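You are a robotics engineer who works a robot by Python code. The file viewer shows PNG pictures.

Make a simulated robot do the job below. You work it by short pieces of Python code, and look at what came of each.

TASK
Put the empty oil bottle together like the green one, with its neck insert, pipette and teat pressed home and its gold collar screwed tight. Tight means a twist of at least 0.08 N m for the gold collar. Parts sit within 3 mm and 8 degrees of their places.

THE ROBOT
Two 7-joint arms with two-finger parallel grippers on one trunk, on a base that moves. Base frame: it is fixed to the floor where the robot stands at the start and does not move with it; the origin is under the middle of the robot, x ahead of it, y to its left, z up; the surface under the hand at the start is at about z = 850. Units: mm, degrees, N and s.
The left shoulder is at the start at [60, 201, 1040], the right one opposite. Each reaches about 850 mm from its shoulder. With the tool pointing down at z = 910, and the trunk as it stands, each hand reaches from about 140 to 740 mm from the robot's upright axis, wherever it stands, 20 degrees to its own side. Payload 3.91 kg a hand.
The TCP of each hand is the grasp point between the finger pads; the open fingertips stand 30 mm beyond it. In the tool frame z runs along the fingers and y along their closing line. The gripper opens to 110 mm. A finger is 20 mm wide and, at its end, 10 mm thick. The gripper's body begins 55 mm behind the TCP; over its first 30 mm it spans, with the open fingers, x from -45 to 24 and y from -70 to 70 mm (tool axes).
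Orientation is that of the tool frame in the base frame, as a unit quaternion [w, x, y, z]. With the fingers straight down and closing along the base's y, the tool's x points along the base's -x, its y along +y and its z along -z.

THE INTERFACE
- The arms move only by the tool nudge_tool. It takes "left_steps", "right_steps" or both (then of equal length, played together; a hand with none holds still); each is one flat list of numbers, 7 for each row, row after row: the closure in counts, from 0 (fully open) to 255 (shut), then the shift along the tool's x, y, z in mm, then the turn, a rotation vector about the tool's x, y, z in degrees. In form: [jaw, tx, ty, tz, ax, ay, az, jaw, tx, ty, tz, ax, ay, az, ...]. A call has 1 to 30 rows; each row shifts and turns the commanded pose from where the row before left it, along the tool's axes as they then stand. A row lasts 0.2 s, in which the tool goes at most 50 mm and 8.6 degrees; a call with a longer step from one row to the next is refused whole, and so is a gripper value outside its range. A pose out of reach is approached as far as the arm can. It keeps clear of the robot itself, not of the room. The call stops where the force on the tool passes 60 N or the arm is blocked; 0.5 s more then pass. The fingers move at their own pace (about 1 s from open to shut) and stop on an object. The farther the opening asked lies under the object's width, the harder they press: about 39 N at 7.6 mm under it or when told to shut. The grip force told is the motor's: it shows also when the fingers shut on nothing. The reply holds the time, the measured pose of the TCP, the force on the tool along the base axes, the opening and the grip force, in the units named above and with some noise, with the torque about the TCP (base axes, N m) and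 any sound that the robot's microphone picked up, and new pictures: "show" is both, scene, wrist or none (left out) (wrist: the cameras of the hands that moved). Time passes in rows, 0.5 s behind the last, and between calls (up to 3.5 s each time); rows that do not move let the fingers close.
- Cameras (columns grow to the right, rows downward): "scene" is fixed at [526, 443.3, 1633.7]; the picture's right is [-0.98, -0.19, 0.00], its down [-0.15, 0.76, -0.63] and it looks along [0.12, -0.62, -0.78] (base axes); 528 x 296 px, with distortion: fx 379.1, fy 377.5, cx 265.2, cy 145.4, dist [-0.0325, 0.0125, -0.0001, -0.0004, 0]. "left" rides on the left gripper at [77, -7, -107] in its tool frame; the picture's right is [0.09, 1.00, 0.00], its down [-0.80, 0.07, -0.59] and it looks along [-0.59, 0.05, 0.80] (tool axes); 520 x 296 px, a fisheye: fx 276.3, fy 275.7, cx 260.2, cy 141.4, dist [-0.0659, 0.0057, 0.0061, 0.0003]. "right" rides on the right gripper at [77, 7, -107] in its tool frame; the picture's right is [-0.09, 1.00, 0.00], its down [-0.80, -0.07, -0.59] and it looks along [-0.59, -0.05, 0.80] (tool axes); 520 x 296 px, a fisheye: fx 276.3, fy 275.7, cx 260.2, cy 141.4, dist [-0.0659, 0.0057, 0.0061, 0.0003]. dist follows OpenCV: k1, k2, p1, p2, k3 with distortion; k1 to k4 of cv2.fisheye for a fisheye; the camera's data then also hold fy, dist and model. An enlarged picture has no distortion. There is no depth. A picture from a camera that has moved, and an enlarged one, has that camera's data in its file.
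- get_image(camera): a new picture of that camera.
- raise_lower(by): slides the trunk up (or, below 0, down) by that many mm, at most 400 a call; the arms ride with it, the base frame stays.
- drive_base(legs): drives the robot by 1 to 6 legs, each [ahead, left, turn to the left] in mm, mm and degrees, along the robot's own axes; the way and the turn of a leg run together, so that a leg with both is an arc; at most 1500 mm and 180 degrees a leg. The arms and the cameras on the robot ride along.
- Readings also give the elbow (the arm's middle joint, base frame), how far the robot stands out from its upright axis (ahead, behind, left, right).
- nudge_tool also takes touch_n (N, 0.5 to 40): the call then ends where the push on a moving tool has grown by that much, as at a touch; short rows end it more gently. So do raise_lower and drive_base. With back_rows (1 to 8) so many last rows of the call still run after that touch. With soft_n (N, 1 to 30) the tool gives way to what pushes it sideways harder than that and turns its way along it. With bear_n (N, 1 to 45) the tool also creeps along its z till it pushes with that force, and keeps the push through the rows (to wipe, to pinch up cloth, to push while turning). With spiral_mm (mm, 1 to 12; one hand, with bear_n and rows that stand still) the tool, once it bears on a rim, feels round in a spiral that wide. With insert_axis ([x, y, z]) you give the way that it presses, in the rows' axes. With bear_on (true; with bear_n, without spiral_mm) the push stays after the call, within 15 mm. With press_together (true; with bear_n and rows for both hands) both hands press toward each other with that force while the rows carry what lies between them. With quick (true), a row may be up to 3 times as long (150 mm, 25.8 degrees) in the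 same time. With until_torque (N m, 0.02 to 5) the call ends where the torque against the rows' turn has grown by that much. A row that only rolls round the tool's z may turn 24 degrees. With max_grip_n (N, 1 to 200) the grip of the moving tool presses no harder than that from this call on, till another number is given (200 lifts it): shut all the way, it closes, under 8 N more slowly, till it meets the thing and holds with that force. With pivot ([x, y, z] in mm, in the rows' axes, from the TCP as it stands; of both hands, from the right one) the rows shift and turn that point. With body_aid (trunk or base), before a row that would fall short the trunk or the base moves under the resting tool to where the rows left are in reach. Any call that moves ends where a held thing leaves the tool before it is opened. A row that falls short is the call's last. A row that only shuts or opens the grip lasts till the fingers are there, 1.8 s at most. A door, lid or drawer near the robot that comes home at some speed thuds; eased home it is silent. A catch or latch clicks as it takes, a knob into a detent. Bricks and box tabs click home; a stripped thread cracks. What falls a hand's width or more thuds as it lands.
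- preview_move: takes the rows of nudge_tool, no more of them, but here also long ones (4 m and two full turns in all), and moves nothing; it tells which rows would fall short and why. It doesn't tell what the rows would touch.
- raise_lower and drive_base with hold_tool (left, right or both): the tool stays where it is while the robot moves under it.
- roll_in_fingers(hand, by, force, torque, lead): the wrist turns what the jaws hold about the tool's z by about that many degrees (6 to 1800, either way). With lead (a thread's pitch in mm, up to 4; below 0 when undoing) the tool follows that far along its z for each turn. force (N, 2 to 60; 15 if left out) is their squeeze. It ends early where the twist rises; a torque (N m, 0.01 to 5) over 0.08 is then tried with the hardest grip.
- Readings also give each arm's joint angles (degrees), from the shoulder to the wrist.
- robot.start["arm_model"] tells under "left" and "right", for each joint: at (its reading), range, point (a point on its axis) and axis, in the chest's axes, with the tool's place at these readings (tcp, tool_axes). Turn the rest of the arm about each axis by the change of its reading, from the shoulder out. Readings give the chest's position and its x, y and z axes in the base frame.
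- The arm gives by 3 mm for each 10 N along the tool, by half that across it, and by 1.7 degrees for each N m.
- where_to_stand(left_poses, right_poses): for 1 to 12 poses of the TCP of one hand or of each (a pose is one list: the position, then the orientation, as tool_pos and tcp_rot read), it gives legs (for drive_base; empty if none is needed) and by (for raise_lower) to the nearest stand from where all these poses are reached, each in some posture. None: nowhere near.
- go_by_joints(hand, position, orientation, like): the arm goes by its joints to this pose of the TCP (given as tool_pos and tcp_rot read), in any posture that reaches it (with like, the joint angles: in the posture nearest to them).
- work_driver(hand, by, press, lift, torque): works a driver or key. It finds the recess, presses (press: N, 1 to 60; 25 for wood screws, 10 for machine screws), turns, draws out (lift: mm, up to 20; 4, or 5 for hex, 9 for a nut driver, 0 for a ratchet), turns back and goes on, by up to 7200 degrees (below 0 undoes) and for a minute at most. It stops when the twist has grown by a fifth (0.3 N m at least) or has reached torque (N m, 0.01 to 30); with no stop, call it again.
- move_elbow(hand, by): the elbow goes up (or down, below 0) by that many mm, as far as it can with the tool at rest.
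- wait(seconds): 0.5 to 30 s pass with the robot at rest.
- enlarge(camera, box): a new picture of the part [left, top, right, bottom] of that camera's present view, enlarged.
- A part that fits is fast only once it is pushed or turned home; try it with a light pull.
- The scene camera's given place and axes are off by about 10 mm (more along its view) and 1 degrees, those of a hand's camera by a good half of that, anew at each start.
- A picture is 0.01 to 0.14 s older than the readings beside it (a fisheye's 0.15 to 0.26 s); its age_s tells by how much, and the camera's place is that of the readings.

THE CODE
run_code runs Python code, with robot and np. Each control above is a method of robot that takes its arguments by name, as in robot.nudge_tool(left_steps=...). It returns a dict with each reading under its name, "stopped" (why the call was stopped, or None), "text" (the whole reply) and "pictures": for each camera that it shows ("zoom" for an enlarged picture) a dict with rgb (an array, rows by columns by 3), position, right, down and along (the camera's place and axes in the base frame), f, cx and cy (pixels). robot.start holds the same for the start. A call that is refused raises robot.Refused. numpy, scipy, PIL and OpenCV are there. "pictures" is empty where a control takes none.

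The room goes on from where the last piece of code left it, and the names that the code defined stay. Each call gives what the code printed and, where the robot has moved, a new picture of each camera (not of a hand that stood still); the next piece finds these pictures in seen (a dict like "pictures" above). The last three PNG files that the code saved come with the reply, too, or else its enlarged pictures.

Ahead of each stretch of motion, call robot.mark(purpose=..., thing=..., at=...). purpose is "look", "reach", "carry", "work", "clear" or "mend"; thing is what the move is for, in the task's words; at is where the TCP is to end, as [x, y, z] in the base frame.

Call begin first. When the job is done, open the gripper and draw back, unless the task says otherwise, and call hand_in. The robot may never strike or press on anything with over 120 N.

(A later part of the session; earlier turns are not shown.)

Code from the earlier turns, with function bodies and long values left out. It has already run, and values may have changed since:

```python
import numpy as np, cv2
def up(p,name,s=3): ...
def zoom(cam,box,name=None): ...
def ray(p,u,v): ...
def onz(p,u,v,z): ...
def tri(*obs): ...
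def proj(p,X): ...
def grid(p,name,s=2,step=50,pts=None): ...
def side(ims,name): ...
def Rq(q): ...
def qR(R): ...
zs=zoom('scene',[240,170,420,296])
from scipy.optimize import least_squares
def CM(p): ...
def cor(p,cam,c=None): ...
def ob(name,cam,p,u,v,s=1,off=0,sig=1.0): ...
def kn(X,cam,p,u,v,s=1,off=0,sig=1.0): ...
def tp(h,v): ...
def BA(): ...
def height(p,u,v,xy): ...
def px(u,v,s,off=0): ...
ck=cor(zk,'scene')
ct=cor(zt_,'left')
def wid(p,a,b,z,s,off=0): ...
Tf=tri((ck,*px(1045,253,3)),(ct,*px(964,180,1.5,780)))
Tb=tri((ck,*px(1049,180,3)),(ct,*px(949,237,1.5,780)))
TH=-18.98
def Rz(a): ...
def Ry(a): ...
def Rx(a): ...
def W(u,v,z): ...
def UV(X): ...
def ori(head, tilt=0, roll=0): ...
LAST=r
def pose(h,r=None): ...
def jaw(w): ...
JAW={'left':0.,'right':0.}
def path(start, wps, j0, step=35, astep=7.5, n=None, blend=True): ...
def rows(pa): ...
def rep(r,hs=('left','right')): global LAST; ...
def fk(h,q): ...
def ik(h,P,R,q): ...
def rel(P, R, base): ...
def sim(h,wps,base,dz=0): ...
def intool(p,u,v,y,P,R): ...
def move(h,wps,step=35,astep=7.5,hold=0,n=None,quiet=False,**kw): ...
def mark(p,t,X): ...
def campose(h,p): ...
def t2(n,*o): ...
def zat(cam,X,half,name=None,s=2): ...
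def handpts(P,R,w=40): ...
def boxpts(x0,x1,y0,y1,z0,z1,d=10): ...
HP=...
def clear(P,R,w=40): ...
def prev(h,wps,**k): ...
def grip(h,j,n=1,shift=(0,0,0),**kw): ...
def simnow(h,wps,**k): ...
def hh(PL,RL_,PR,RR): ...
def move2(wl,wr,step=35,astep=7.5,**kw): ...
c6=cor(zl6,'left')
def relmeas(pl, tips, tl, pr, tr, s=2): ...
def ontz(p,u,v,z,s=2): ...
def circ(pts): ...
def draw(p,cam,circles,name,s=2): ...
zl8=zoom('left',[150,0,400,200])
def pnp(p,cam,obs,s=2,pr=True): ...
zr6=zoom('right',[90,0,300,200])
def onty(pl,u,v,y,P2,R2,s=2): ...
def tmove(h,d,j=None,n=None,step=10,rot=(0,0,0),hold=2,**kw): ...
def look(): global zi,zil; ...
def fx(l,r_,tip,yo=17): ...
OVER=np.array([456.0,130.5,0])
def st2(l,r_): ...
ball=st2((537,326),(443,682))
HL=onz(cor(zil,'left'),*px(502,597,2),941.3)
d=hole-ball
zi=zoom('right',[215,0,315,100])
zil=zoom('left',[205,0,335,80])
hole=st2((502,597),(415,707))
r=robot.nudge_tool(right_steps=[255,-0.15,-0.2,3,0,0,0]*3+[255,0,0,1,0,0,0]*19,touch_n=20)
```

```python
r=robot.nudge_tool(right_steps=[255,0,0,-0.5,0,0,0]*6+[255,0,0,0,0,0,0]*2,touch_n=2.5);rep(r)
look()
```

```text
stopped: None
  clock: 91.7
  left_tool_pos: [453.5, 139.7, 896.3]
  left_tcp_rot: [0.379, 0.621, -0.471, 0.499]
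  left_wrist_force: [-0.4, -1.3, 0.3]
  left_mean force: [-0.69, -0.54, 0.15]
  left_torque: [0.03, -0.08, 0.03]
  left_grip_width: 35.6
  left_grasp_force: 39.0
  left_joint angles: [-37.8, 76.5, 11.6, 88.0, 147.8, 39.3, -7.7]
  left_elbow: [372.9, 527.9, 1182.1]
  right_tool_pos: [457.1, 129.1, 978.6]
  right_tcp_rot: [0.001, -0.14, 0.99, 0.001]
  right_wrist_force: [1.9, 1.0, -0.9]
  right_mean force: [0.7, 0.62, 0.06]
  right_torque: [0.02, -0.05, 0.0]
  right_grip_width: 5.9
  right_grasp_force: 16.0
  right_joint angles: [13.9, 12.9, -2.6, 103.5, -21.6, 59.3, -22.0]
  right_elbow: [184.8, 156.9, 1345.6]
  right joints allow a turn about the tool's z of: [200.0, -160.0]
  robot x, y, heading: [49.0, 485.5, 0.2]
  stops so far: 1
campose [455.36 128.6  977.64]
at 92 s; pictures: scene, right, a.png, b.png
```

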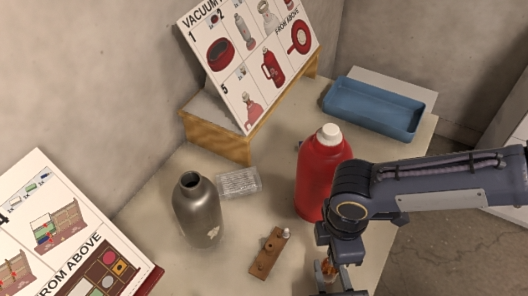

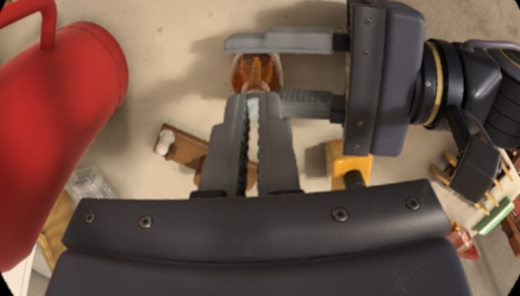

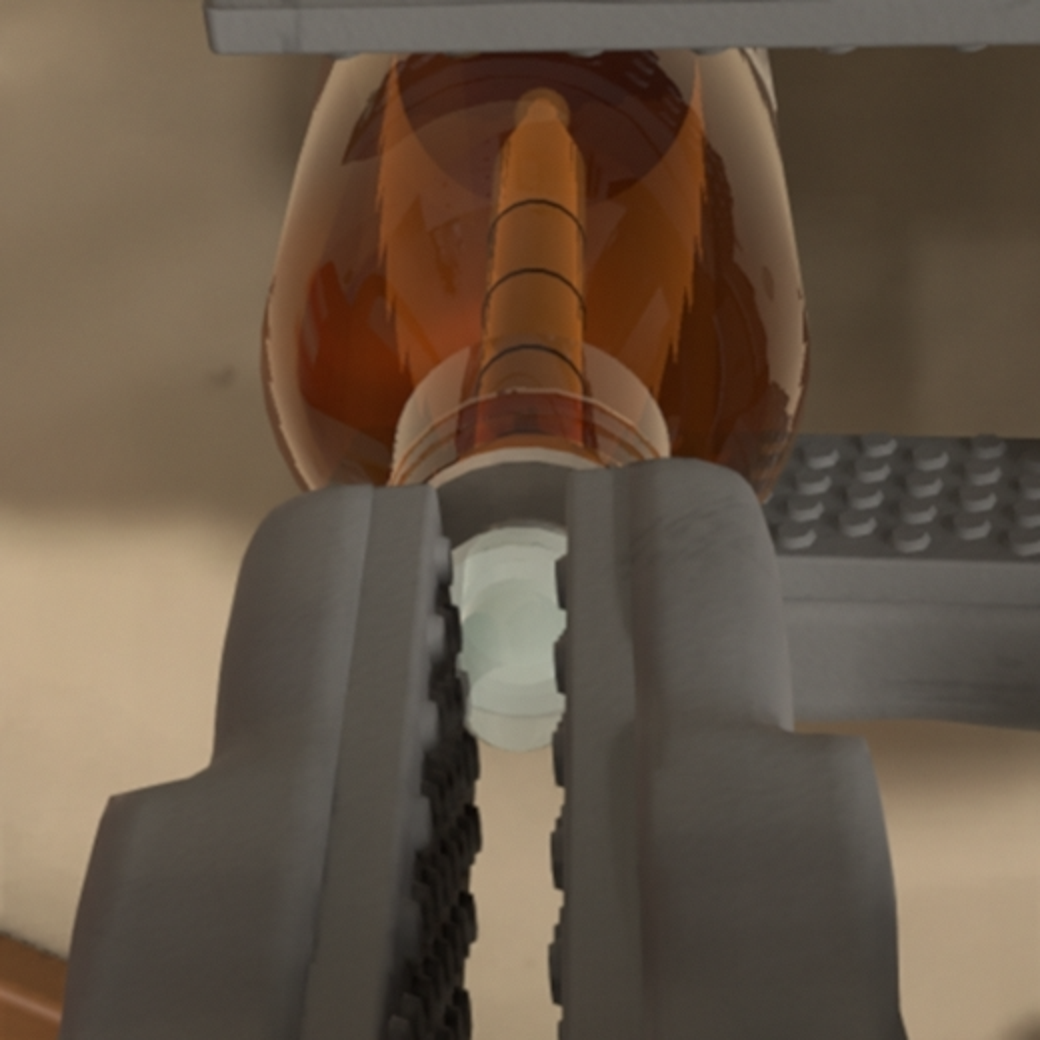

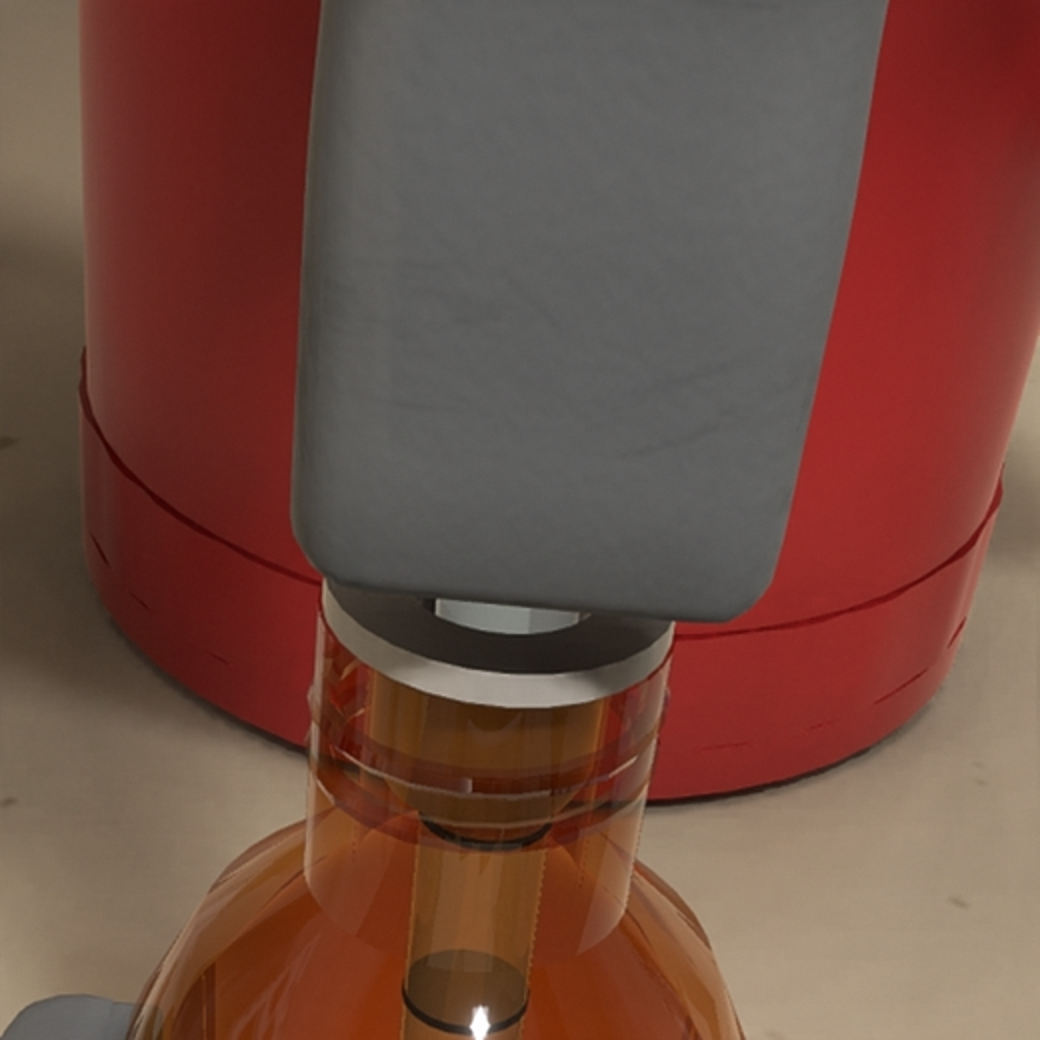

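```python
r=tmove('right',[-0.3,0.3,-14],step=7,hold=0)
r=robot.nudge_tool(right_steps=[255,0,0,3,0,0,0]*3+[255,0,0,0.6,0,0,0]*18,touch_n=1.5);rep(r,('right',))
r=robot.wait(seconds=0.5);rep(r)
look()
```

```text
stopped: None
  clock: 92.9
  right_tool_pos: [455.9, 131.3, 991.9]
  right_tcp_rot: [0.0, -0.14, 0.99, 0.001]
  right_wrist_force: [-0.7, -0.8, 0.4]
  right_torque: [0.03, 0.0, -0.01]
  right_grip_width: 5.9
  right_grasp_force: 16.1
  right_joint angles: [13.2, 12.0, -2.3, 102.2, -21.4, 61.9, -21.8]
  right_elbow: [182.0, 159.1, 1343.8]
  right joints allow a turn about the tool's z of: [200.0, -150.0]
  robot x, y, heading: [49.0, 485.5, 0.2]
  stops so far: 1
stopped: stopped in row 4 (right hand): the force on the tool changed by as much as was asked; the commanded pose now lies on the row's line, as far along as the tool got
  clock: 94.2
  right_tool_pos: [456.6, 130.6, 988.3]
  right_tcp_rot: [0.0, -0.14, 0.99, 0.001]
  right_wrist_force: [0.5, -0.3, 0.3]
  right_torque: [-0.03, -0.01, 0.0]
  right_grip_width: 5.9
  right_grasp_force: 16.2
  right_joint angles: [13.4, 12.3, -2.4, 102.8, -21.5, 60.9, -21.7]
  right_elbow: [185.1, 158.5, 1343.6]
  right joints allow a turn about the tool's z of: [200.0, -160.0]
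  robot x, y, heading: [49.0, 485.5, 0.2]
  stops so far: 1
  stopped in row 4 (right hand): the force on the tool changed by as much as was asked; the commanded pose now lies on the row's line, as far along as the tool got
stopped: None
  clock: 94.7
  left_tool_pos: [453.7, 140.3, 896.2]
  left_tcp_rot: [0.38, 0.62, -0.469, 0.501]
  left_wrist_force: [0.0, 1.5, 0.1]
  left_mean force: [-0.45, 0.74, 0.03]
  left_torque: [-0.06, -0.03, -0.02]
  left_grip_width: 35.6
  left_grasp_force: 39.2
  left_joint angles: [-37.7, 76.5, 11.6, 88.0, 147.7, 39.5, -7.8]
  left_elbow: [372.0, 530.2, 1182.0]
  right_tool_pos: [456.3, 130.5, 985.6]
  right_tcp_rot: [0.002, -0.139, 0.99, -0.001]
  right_wrist_force: [0.3, -1.6, -0.9]
  right_mean force: [0.16, -1.16, 0.25]
  right_torque: [-0.06, -0.05, -0.04]
  right_grip_width: 5.9
  right_grasp_force: 16.1
  right_joint angles: [13.3, 12.3, -2.4, 103.0, -21.7, 60.6, -21.5]
  right_elbow: [185.1, 158.5, 1343.6]
  robot x, y, heading: [49.0, 485.5, 0.2]
  stops so far: 1
campose [456.39 130.21 986.79]
at 95 s; pictures: scene, right, a.png, b.png
```

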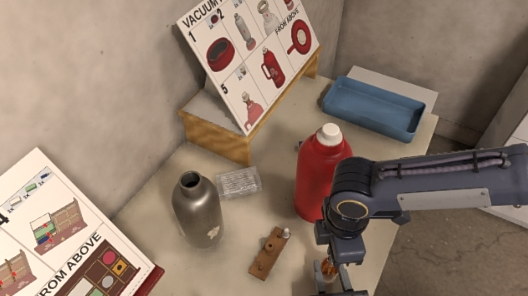

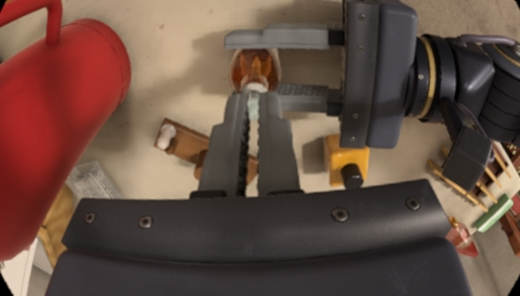

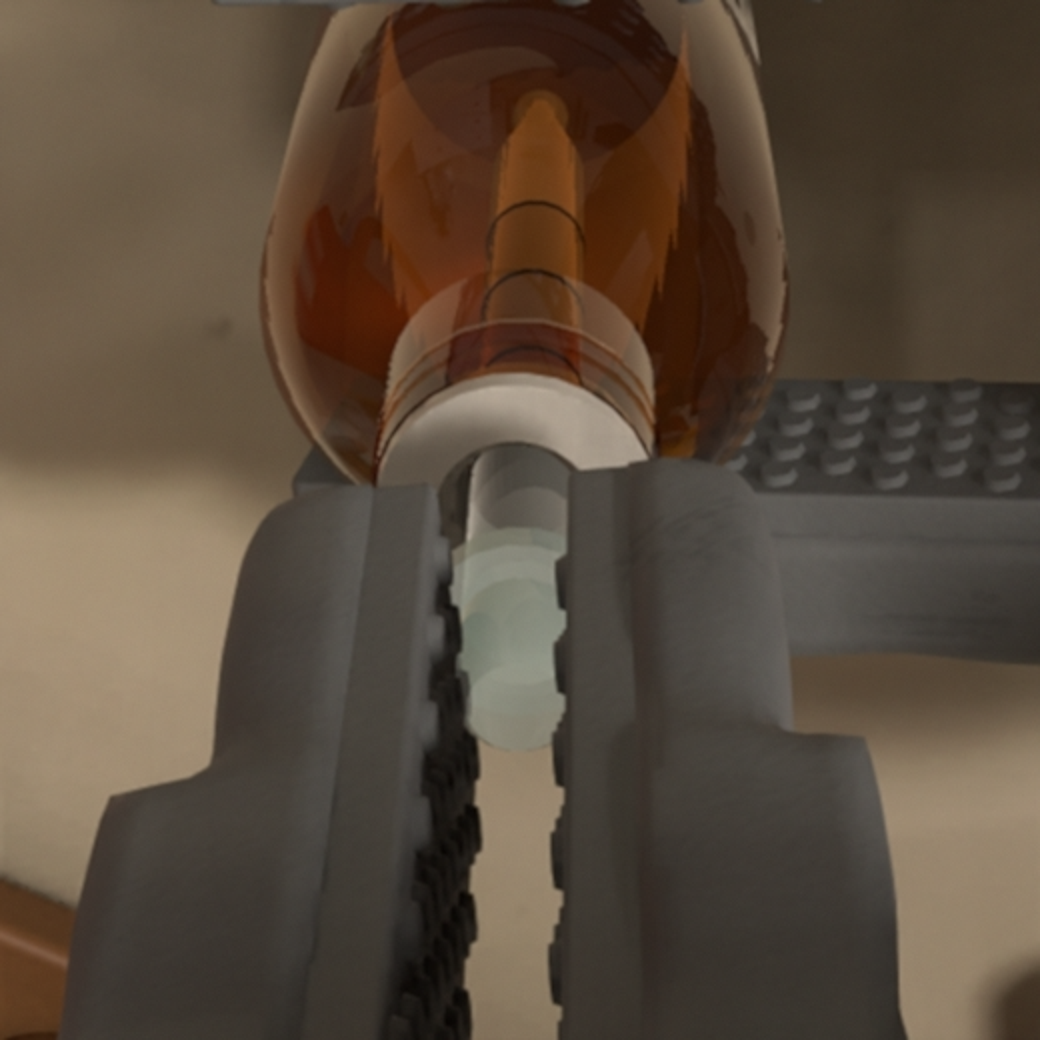

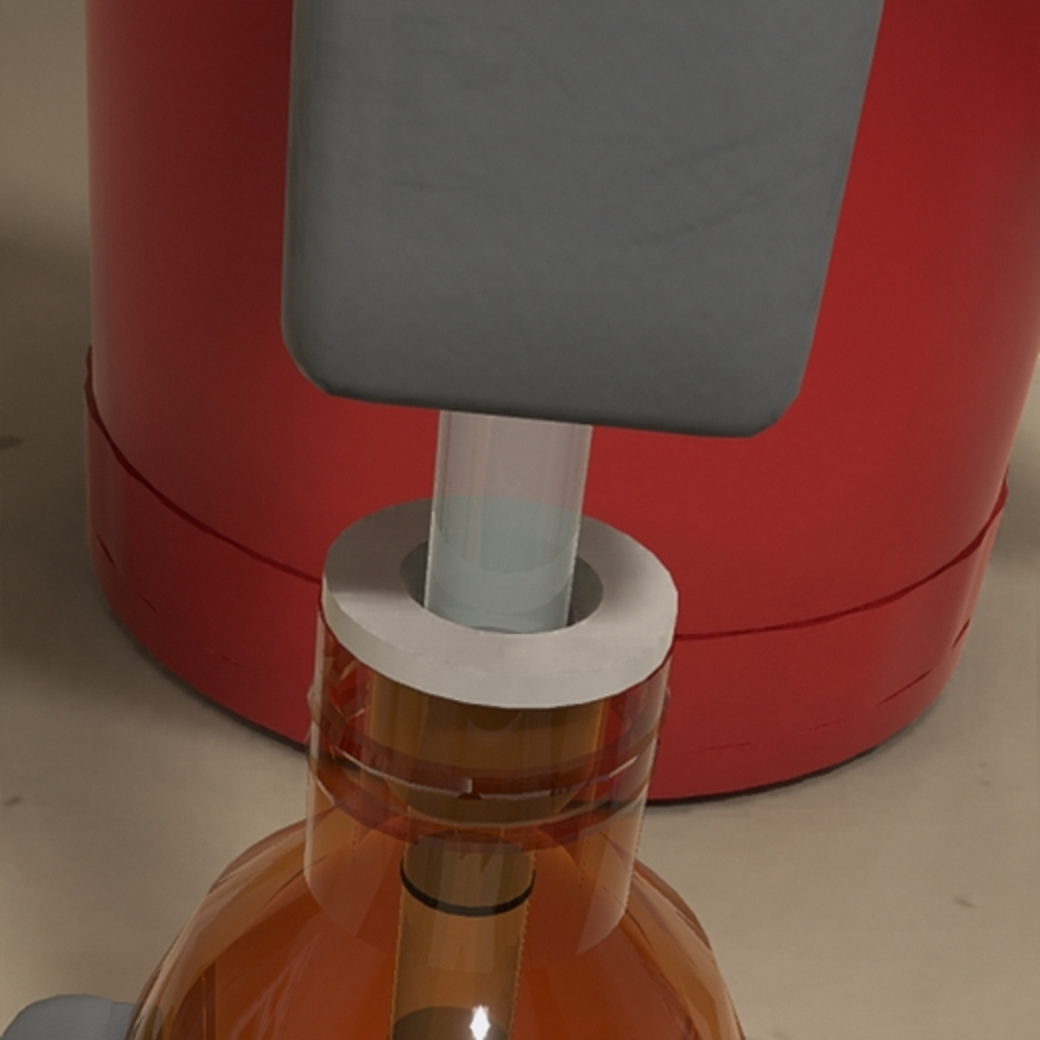

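```python
r=tmove('right',[0.3,-0.8,9.3],step=3.2,hold=3)
r=robot.nudge_tool(right_steps=[255,0,0,0,0,0,0]*8,bear_n=32);rep(r)
look()
```

```text
stopped: None
  clock: 96.1
  right_tool_pos: [457.3, 130.6, 977.3]
  right_tcp_rot: [0.001, -0.14, 0.99, 0.001]
  right_wrist_force: [0.5, -0.8, -0.7]
  right_mean force: [-0.41, -0.24, -0.08]
  right_torque: [-0.01, 0.0, 0.0]
  right_grip_width: 5.9
  right_grasp_force: 16.1
  right_joint angles: [13.7, 13.2, -2.7, 103.5, -21.8, 59.2, -21.6]
  right_elbow: [187.4, 157.9, 1343.9]
  right joints allow a turn about the tool's z of: [200.0, -160.0]
  robot x, y, heading: [49.0, 485.5, 0.2]
  stops so far: 1
stopped: None
  clock: 97.9
  left_tool_pos: [453.9, 140.2, 896.2]
  left_tcp_rot: [0.38, 0.621, -0.469, 0.501]
  left_wrist_force: [2.7, -0.6, 0.2]
  left_mean force: [2.27, -0.56, 0.17]
  left_torque: [-0.03, 0.02, 0.02]
  left_grip_width: 35.6
  left_grasp_force: 38.7
  left_joint angles: [-37.6, 76.8, 11.7, 87.6, 147.5, 39.2, -7.5]
  left_elbow: [372.9, 530.3, 1180.5]
  right_tool_pos: [455.9, 130.1, 975.1]
  right_tcp_rot: [0.002, -0.141, 0.99, 0.0]
  right_wrist_force: [-4.1, 0.8, 32.6]
  right_mean force: [-3.53, -0.1, 25.24]
  right_torque: [-0.02, 0.12, 0.01]
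  right_grip_width: 5.9
  right_grasp_force: 15.9
  right_joint angles: [13.8, 13.6, -2.8, 103.6, -21.8, 58.5, -21.6]
  right_elbow: [188.8, 156.4, 1344.6]
  right joints allow a turn about the tool's z of: [250.0, -160.0]
  robot x, y, heading: [49.0, 485.5, 0.2]
  stops so far: 1
campose [456.72 130.07 975.88]
at 98 s; pictures: scene, right, a.png, b.png
```

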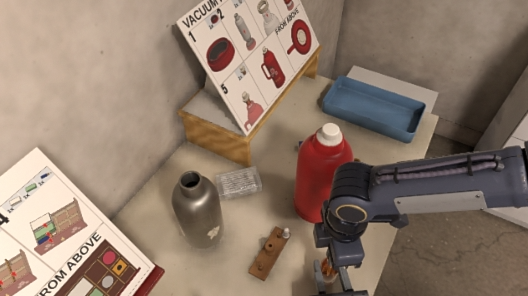

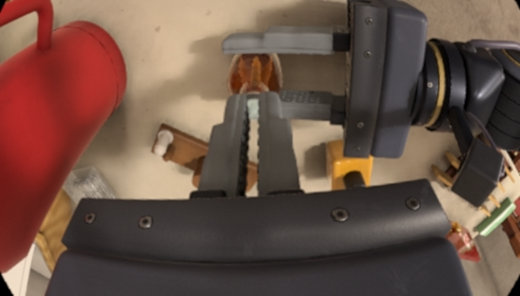

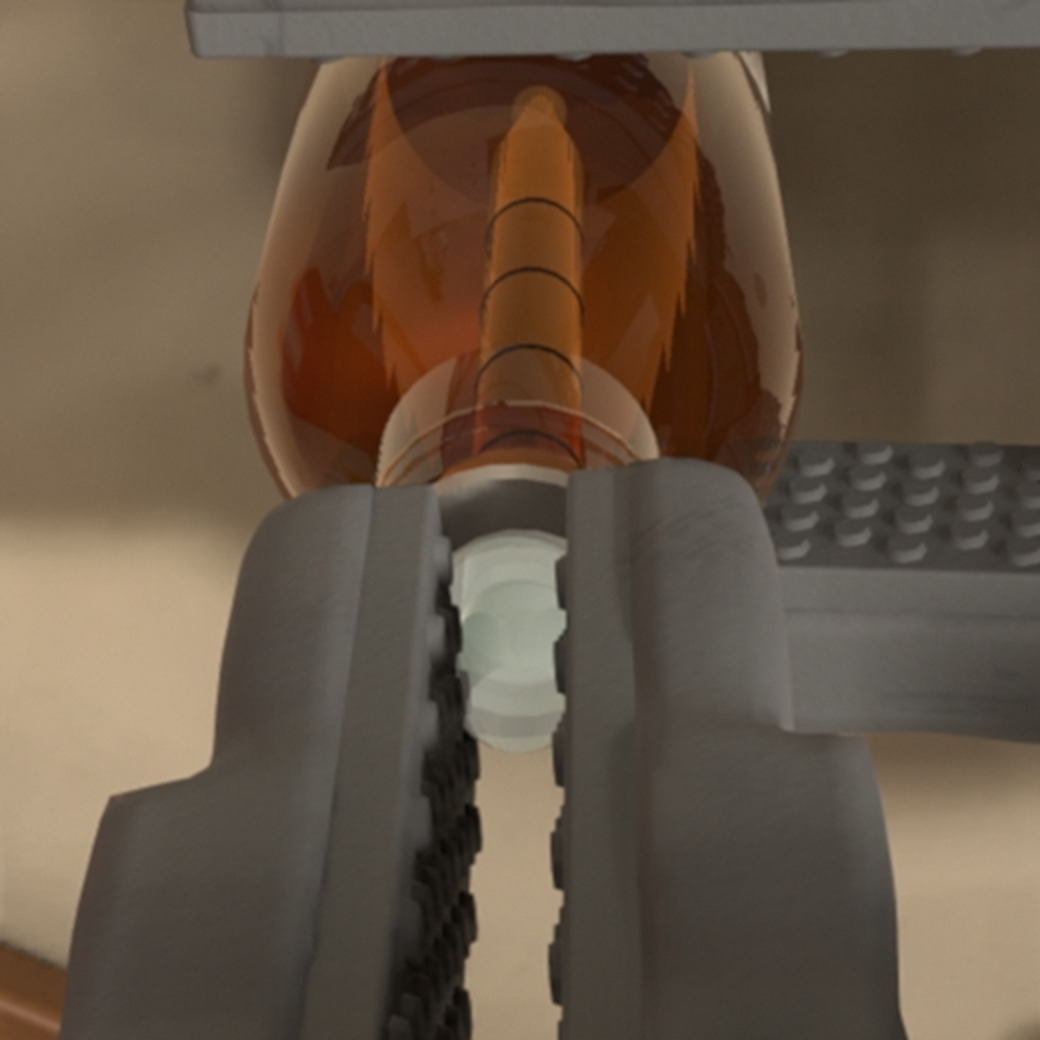

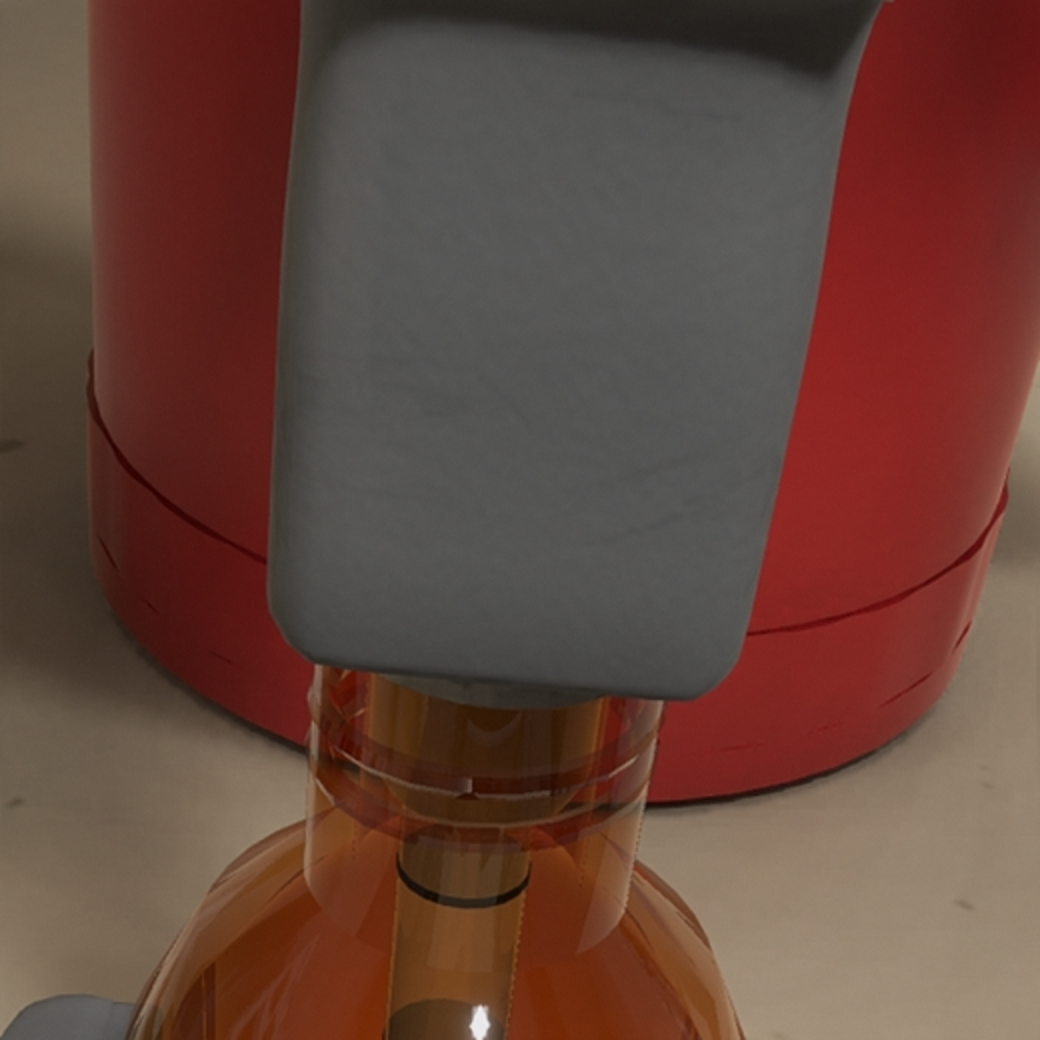

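```python
r=robot.wait(seconds=0.5);rep(r,('right',))
def markv():
    z=zoom('left',[245,55,285,95]);return z
fz=r['right_mean force'][2]
ims=[markv()['rgb']]
if fz>4:
    r=robot.nudge_tool(right_steps=[255,0,0,-(fz-3)*0.3/2,0,0,0]*2+[255,0,0,0,0,0,0]*3);rep(r,('right',));fz=r['right_mean force'][2];ims.append(markv()['rgb'])
side(ims,'a.png')
```

```text
stopped: None
  clock: 98.5
  right_tool_pos: [455.9, 130.1, 975.1]
  right_tcp_rot: [0.002, -0.141, 0.99, 0.0]
  right_wrist_force: [-4.0, 0.2, 32.4]
  right_mean force: [-4.42, 0.41, 31.4]
  right_torque: [-0.01, 0.12, 0.01]
  right_grip_width: 5.9
  right_grasp_force: 16.0
  right_joint angles: [13.8, 13.6, -2.8, 103.6, -21.8, 58.5, -21.6]
  right_elbow: [188.8, 156.4, 1344.6]
  robot x, y, heading: [49.0, 485.5, 0.2]
  stops so far: 1
stopped: None
  clock: 99.5
  right_tool_pos: [456.1, 130.1, 975.2]
  right_tcp_rot: [0.002, -0.14, 0.99, -0.001]
  right_wrist_force: [-0.4, -2.4, 10.2]
  right_mean force: [-0.86, -1.55, 10.09]
  right_torque: [-0.04, 0.0, 0.02]
  right_grip_width: 5.9
  right_grasp_force: 16.3
  right_joint angles: [13.7, 13.4, -2.8, 103.8, -21.9, 58.6, -21.4]
  right_elbow: [188.1, 155.9, 1341.3]
  right joints allow a turn about the tool's z of: [250.0, -160.0]
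  robot x, y, heading: [49.0, 485.5, 0.2]
  stops so far: 1
at 100 s; pictures: scene, a.png
```

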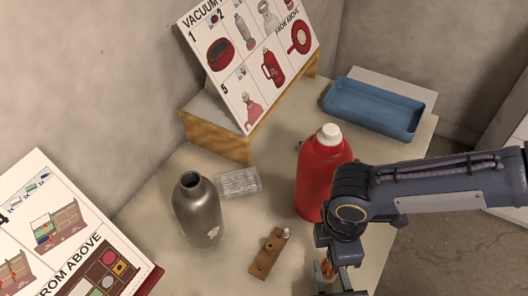

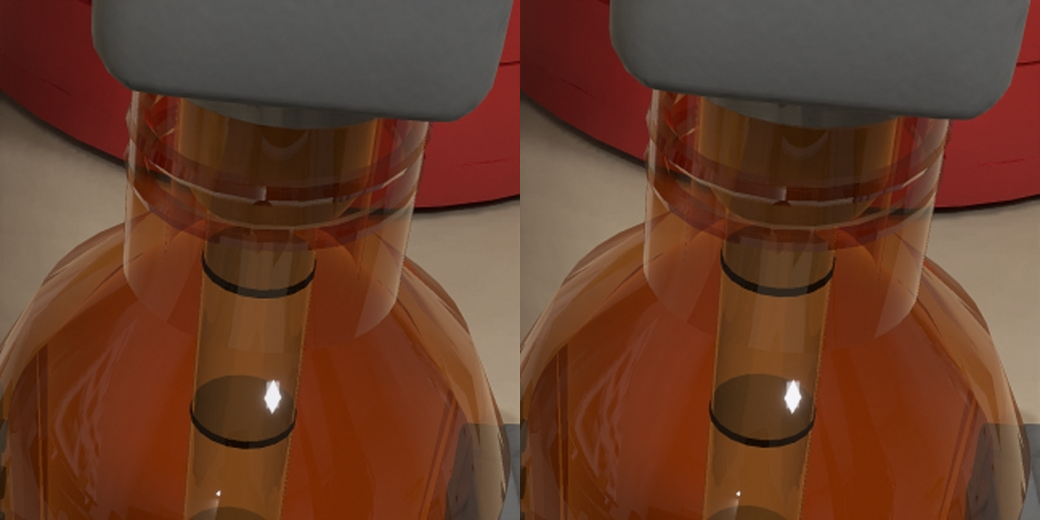

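```python
def mrow(im):
    g=im[400:470,235:255].astype(float).sum(2).mean(1);k=g.argmin();return 400+k
m0=mrow(ims[-1]);print(m0)
for i,dz in enumerate([3.4,.5,.5,.5,.5,.5,.5]):
    r=robot.nudge_tool(right_steps=[255,0,-0.4*(i==0),-dz,0,0,0]+[255,0,0,0,0,0,0]*3);LAST={**LAST,**r}
    im=markv()['rgb'];ims.append(im);fz=r['right_mean force'][2]
    print(dz,r['right_tool_pos'],r['right_mean force'],r['left_mean force'],mrow(im),r.get('heard'))
    if fz<-0.7 or mrow(im)<m0-8:break
side(ims[-3:],'a.png')
```

```text
441
3.4 [456.1, 129.7, 975.3] [0.11, -0.17, 2.39] [0.13, 0.6, -0.3] 444 None
0.5 [458.0, 130.8, 975.4] [-0.66, -0.31, 0.43] [0.95, 0.14, 0.03] 439 None
0.5 [458.1, 130.8, 975.2] [-1.25, -0.63, -0.05] [1.05, 0.91, -0.34] 442 None
0.5 [457.8, 130.5, 975.9] [-0.64, 0.04, 0.33] [0.16, 0.12, 0.08] 431 None
at 103 s; pictures: scene, a.png
```

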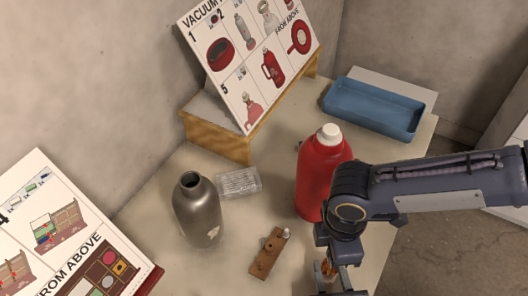

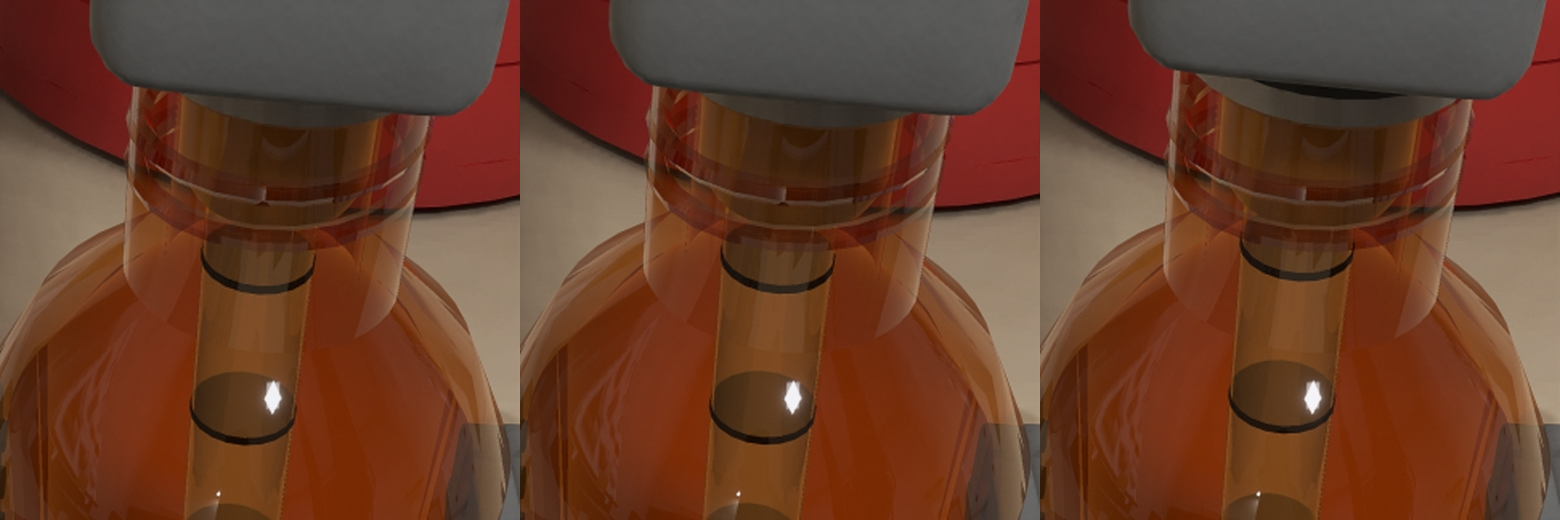

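```python
peg=tri((ck,*px(934,224,3)),(ct,*px(981,287,1.5,780)));pegt=tri((ck,*px(936,197,3)),(ct,*px(979,300,1.5,780)));print(peg,pegt,UV(peg[0]-Tf[0]))
tf6=onz(c6,*px(906,582,2),863.4);pg6=onz(c6,*px(823,582,2),861);print('left view',UV(pg6-tf6),height(c6,*px(814,510,2),pg6),height(c6,*px(808,477,2),pg6),'teat top',height(c6,*px(893,440,2),tf6),'bulb',height(c6,*px(895,475,2),tf6))
def dia(p,a,b,X,s=2):
    o,d1=ray(p,*px(*a,s));_,d2=ray(p,*px(*b,s));return abs(np.arctan2(d1[0]*d2[1]-d1[1]*d2[0],d1[:2]@d2[:2]))*np.linalg.norm((X-o)[:2])
print('teat dias',dia(c6,(859,475),(931,475),tf6),dia(c6,(868,520),(932,520),tf6),dia(c6,(874,575),(938,575),tf6),'peg',dia(c6,(780,510),(848,510),pg6),dia(c6,(790,490),(829,490),pg6))
tang=[(cor(zs,'scene'),px(551,5,3)),(cor(zs,'scene'),px(539,160,3)),(cor(zs,'scene'),px(925,30,3)),(cor(zs,'scene'),px(876,215,3)),(cor(zl8,'left'),px(303,60,2)),(cor(zl8,'left'),px(306,260,2)),(cor(zl8,'left'),px(757,5,2)),(cor(zl8,'left'),px(680,305,2)),(cor(zr6,'right'),px(5,860,2)),(cor(zr6,'right'),px(200,665,2))]
def fr(x):
    out=[]
    for p,uv in tang:
        o,d=ray(p,*uv);d=d[:2]/np.linalg.norm(d[:2]);e=x[:2]-o[:2];out.append(abs(e[0]*d[1]-e[1]*d[0])-x[2])
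    return out
o=least_squares(fr,[492,-46,55]);FL=UV([*o.x[:2],0]);FR=o.x[2];print('flask',FL,FR,o.fun,'teat',UV(Tf[0]))
def fing(w): return np.vstack([boxpts(-10,10,s*w/2,s*(w/2+10),30,0,2) for s in(-1,1)])
pegxy=(peg[0][:2]+ (Tf[0]+pg6-tf6)[:2])/2
def tclear(hd,tl,xo,ztip,w=19):
    R=ori(hd,tl);P=np.r_[Tb[0][:2],ztip]-R@np.array([xo,0,30]);X=(R@fing(w).T).T+P
    dp=min(np.hypot(np.maximum(np.linalg.norm(X[:,:2]-pegxy,axis=1)-rr,0),np.maximum(X[:,2]-h,0)).min() for rr,h in((6,876),(3.2,883)))
    U=(Rz(-TH)@((R@HP.T).T+P).T).T
    df=min(np.hypot(np.hypot(U[:,0]-FL[0],U[:,1]-FL[1]).clip(rr)-rr,np.maximum(U[:,2]-h,0)).min() for rr,h in((FR,1045),(45,1062),(33,1095),(20,1115)))
    return round(dp,1),round(df,1),clear(P,R,w)['steel']
for hd in(10,20,30,40):
    print(hd,[(tl,tclear(hd,tl,-3,875)) for tl in(0,-10,-15,-20,-25)])
```

```text
(array([568.47,  57.81, 875.76]), [0.26, 0.26]) (array([568.13,  57.47, 881.19]), [0.51, 0.51]) [12.11  9.15 12.39]
left view [13.57  7.81 -2.4 ] [571.42  56.2  874.62] [571.58  56.3  880.56] teat top [555.97  53.2  889.21] bulb [556.21  53.35 883.17]
teat dias 12.059832931679136 10.953175580686406 11.251765793519677 peg 11.521560924940145 6.542349852330693
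flask [483.13 116.31   0.  ] 56.07029057277078 [ 0.25 -0.81  0.49  1.71  0.69  1.2  -1.8  -0.18 -0.98 -0.56] teat [506.65 230.41 863.38]
10 [(0, (np.float64(1.5), np.float64(0.0), 88)), (-10, (np.float64(1.3), np.float64(0.0), 68)), (-15, (np.float64(1.2), np.float64(0.0), 52)), (-20, (np.float64(0.7), np.float64(4.2), 35)), (-25, (np.float64(0.5), np.float64(10.4), 18))]
20 [(0, (np.float64(3.5), np.float64(0.0), 92)), (-10, (np.float64(3.3), np.float64(1.1), 70)), (-15, (np.float64(3.1), np.float64(7.9), 50)), (-20, (np.float64(2.8), np.float64(14.9), 30)), (-25, (np.float64(2.5), np.float64(22.1), 12))]
30 [(0, (np.float64(5.6), np.float64(0.0), 93)), (-10, (np.float64(5.4), np.float64(11.6), 68)), (-15, (np.float64(5.1), np.float64(19.1), 48)), (-20, (np.float64(4.9), np.float64(24.8), 28)), (-25, (np.float64(4.6), np.float64(30.4), 11))]
40 [(0, (np.float64(5.7), np.float64(5.7), 90)), (-10, (np.float64(5.6), np.float64(7.0), 69)), (-15, (np.float64(5.3), np.float64(11.0), 49)), (-20, (np.float64(5.1), np.float64(17.5), 30)), (-25, (np.float64(4.7), np.float64(26.1), 14))]
at 103 s; pictures: none, as the robot has not moved
```

```python
RT=ori(31,-16);GT=np.r_[Tb[0][:2]+[0.6,0.3],874]-RT@np.array([-2.5,0,30])
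j=int(jaw(21))
r=robot.nudge_tool(right_steps=[255,0.5,0,1.2,0,0,0,255,0,0,1.2,0,0,0,255,0,0,0,0,0,0, j,0,0,0,0,0,0]);JAW['right']=j;rep(r,('right',))
assert r['right_grip_width']>17 and not r['stopped']
P,R=pose('right')
wp=[(P+[0,0,24],R),(W(505,275,990),RT),(GT+W(0,4,48),RT),(GT+[0,0,24],RT)]
pa=path((P,R),wp,0,24,7.5);print([(clear(a,b,21)['flask'],clear(a,b,21)['steel']) for a,b,_ in pa],clear(GT,RT,21))
assert min(clear(a,b,21)['flask'] for a,b,_ in pa)>15 and prev('right',wp+[(GT,RT)],step=24)
mark('reach','teat',GT)
r=move('right',wp,step=24,hold=2);print('elbow',UV(r['right_elbow']))
zi=zoom('right',[205,35,305,135]);up(zi,'a.png',2);zil=zoom('left',[140,0,220,80]);up(zil,'b.png',2);print(campose('right',zi)[0])
zp=zoom('left',[225,0,315,80]);up(zp,'c.png',2)
```

```text
stopped: None
  clock: 104.6
  right_tool_pos: [455.8, 130.1, 973.9]
  right_tcp_rot: [0.001, -0.14, 0.99, 0.003]
  right_wrist_force: [-0.3, 0.3, 0.2]
  right_mean force: [0.1, 0.13, 1.14]
  right_torque: [0.01, -0.02, 0.01]
  right_grip_width: 20.7
  right_grasp_force: 0.1
  right_joint angles: [13.8, 13.5, -2.8, 103.8, -21.7, 58.6, -21.7]
  right_elbow: [188.4, 156.6, 1343.8]
  right joints allow a turn about the tool's z of: [200.0, -160.0]
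  robot x, y, heading: [49.0, 485.5, 0.2]
  stops so far: 1
[(56, 186), (54, 184), (45, 167), (38, 143), (36, 118), (40, 94), (46, 72), (45, 61), (37, 58), (29, 58), (23, 54)] {'steel': 42, 'flask': 23, 'pip': 1, 'perf': 110, 'green': 143, 'wall': 262, 'table': 21, 'card': 125}
every row is in reach
stopped: None
  clock: 107.1
  right_tool_pos: [561.8, 53.1, 930.0]
  right_tcp_rot: [-0.141, -0.104, 0.984, -0.017]
  right_wrist_force: [0.0, 0.0, 0.5]
  right_mean force: [0.47, -0.19, -0.88]
  right_torque: [0.02, -0.01, -0.02]
  right_grip_width: 20.7
  right_grasp_force: 0.1
  right_joint angles: [16.6, 43.8, -5.7, 62.3, -23.7, 82.0, -24.9]
  right_elbow: [337.1, 141.7, 1244.8]
  right joints allow a turn about the tool's z of: [230.0, -160.0]
  robot x, y, heading: [49.0, 485.5, 0.2]
  stops so far: 1
  uv [513.99 232.93 930.  ] err [ 1.27 -1.01  2.47] ang [-0.3   0.28  0.08]
elbow [ 272.69  243.63 1244.8 ]
[561.55  53.17 928.69]
at 107 s; pictures: scene, right, a.png, b.png, c.png
```

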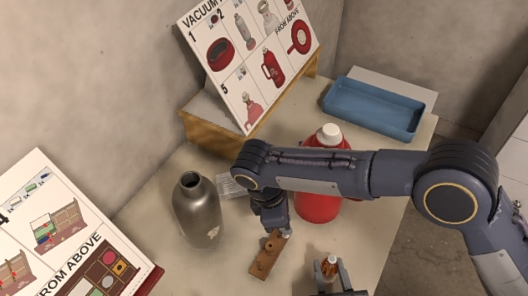

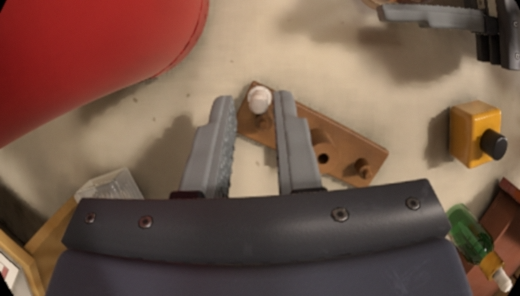

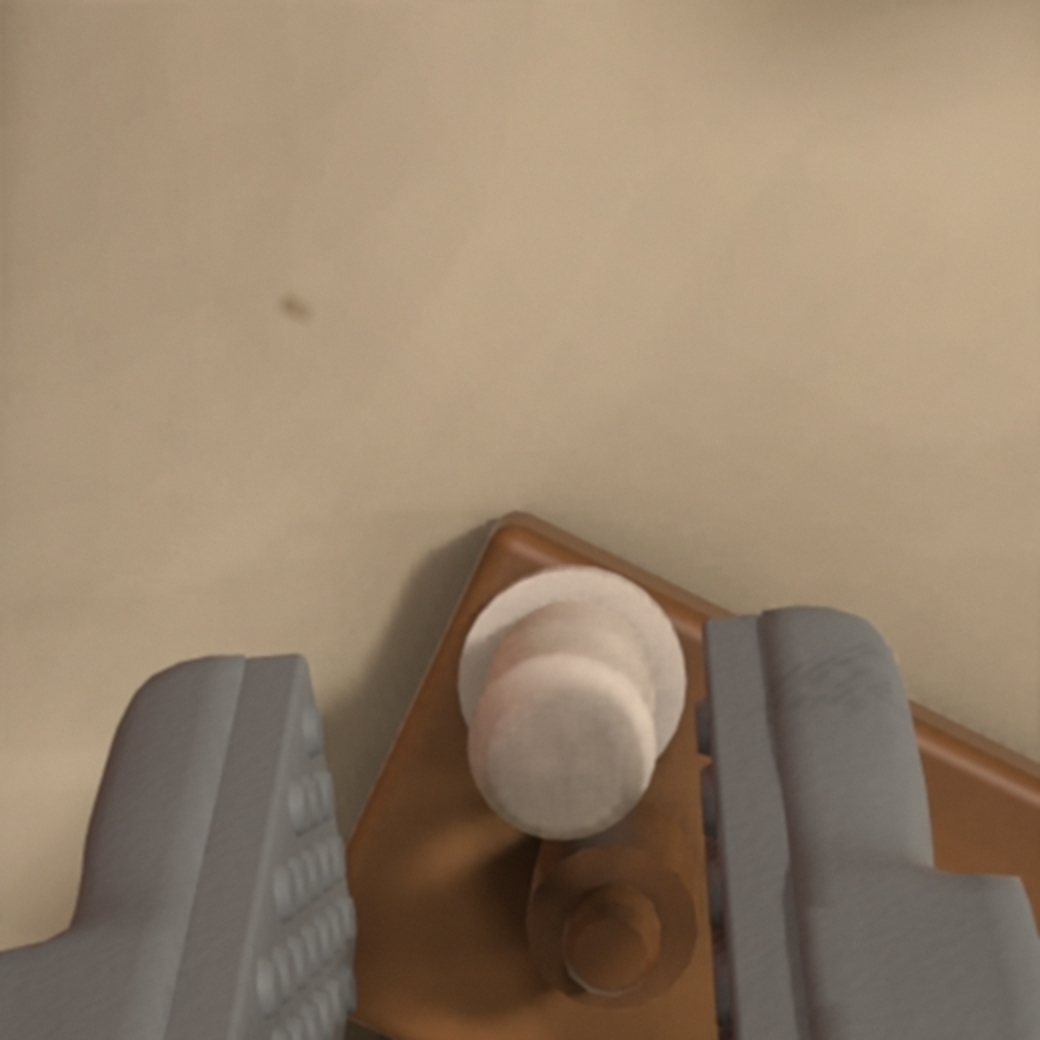

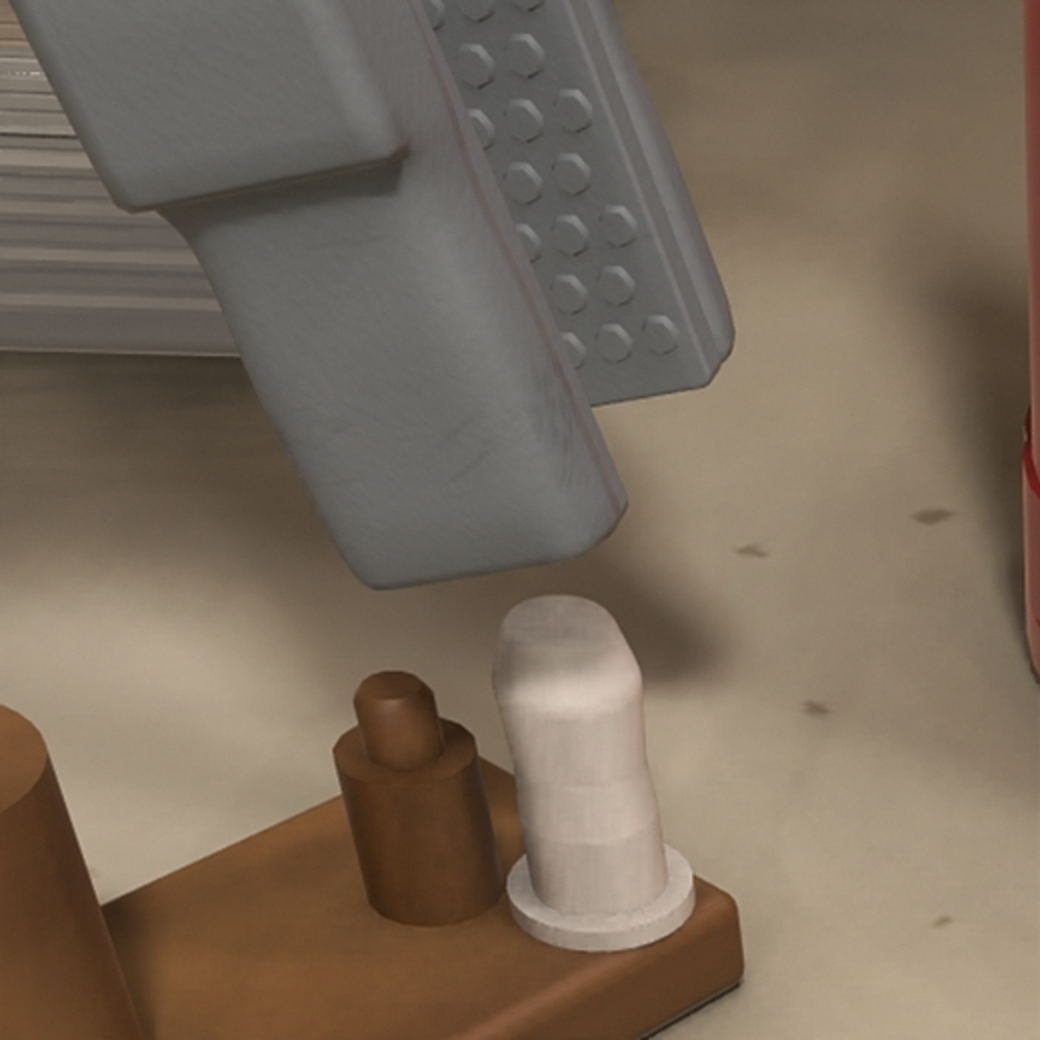

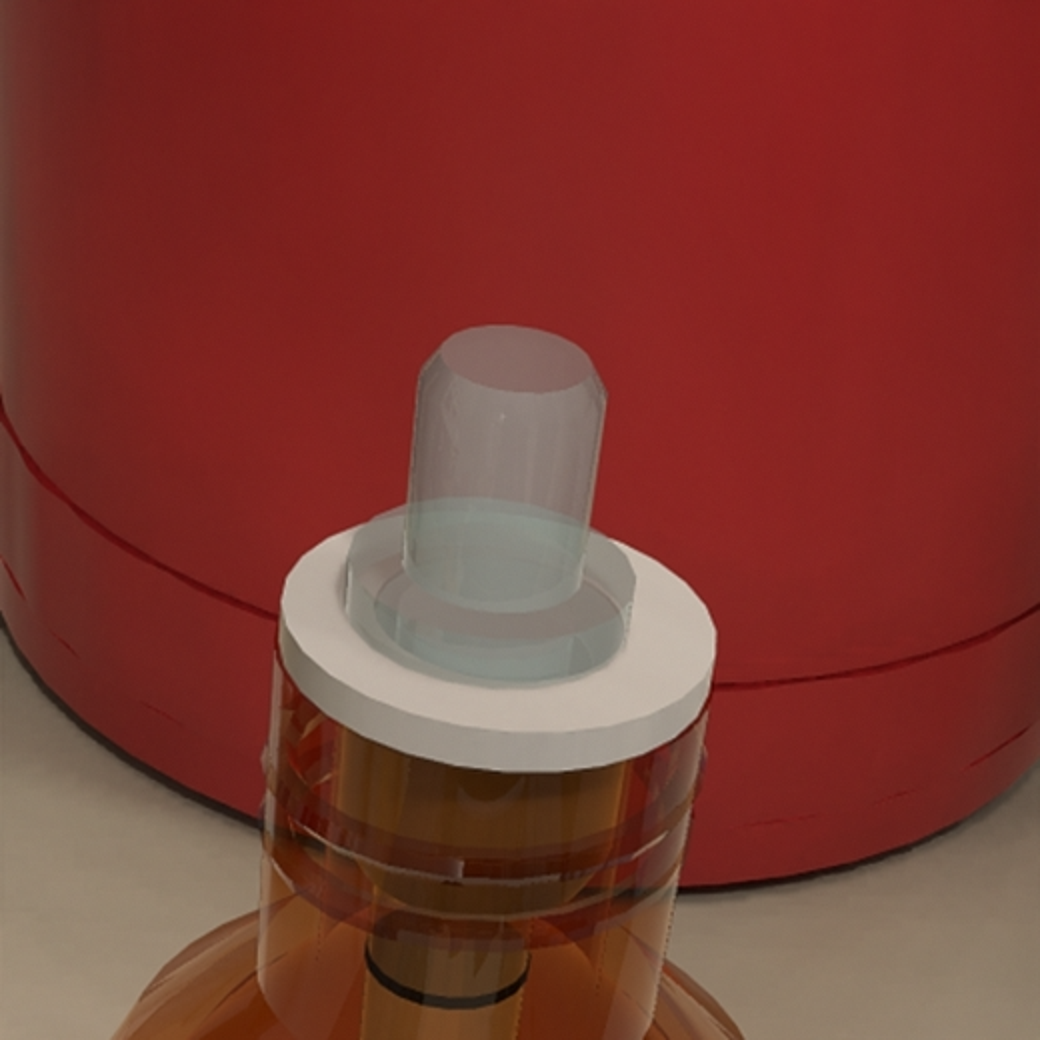

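```python
w=20.7/2+.4;tips=[([9.7,-w,30],710,386),([9.7,w,30],629,508)]
tf,R2=relmeas(zil,tips,(601,885),zi,(572,677))
tb,R2=relmeas(zil,tips,(567,672),zi,(562,747))
print('axis',R2@(tb-tf))
A=tf+(tb-tf)*5/np.linalg.norm(tb-tf)
d=A-np.array([-4,0,30]);dw=R2@d;print(d,dw)
assert np.linalg.norm(dw[:2])<6
P,R=pose('right')
r=move('right',[(P+[dw[0],dw[1],-7],R),(P+dw,R)],step=7,hold=2)
zi=zoom('right',[205,55,305,155]);up(zi,'a.png',2);zil=zoom('left',[140,0,220,80]);up(zil,'b.png',2);print(campose('right',zi)[0])
```

```text
d [0.49 1.41 0.37] target in tool [-11.88   1.73  65.6 ] left-frame [555.13  54.6  862.73] res [-0.75  0.43  0.32 -0.44  0.32  0.01  0.09  0.25] cam-read [-0.25  0.07 -1.31]
d [0.74 0.72 0.03] target in tool [-6.51  1.58 46.  ] left-frame [555.65  53.9  882.71] res [-0.16  0.55  1.05 -0.47 -0.64 -0.04 -0.18 -0.48] cam-read [-0.25  0.07 -1.31]
axis [ 0.28 -0.01 20.32]
[-6.56  1.7  30.78] [ -2.5    1.06 -31.4 ]
stopped: None
  clock: 108.6
  right_tool_pos: [559.2, 53.8, 897.3]
  right_tcp_rot: [-0.14, -0.104, 0.985, -0.018]
  right_wrist_force: [0.1, -0.2, -0.3]
  right_mean force: [0.04, 0.03, 0.24]
  right_torque: [0.01, 0.02, -0.04]
  right_grip_width: 20.7
  right_grasp_force: 0.1
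  right_joint angles: [17.5, 45.7, -5.9, 64.9, -23.8, 77.4, -24.0]
  right_elbow: [341.9, 140.2, 1235.4]
  right joints allow a turn about the tool's z of: [230.0, -160.0]
  robot x, y, heading: [49.0, 485.5, 0.2]
  stops so far: 1
  uv [511.3  232.75 897.3 ] err [-0.1  -0.36 -1.3 ] ang [-0.1  -0.14  0.01]
[559.26  53.54 895.79]
at 109 s; pictures: scene, right, a.png, b.png
```

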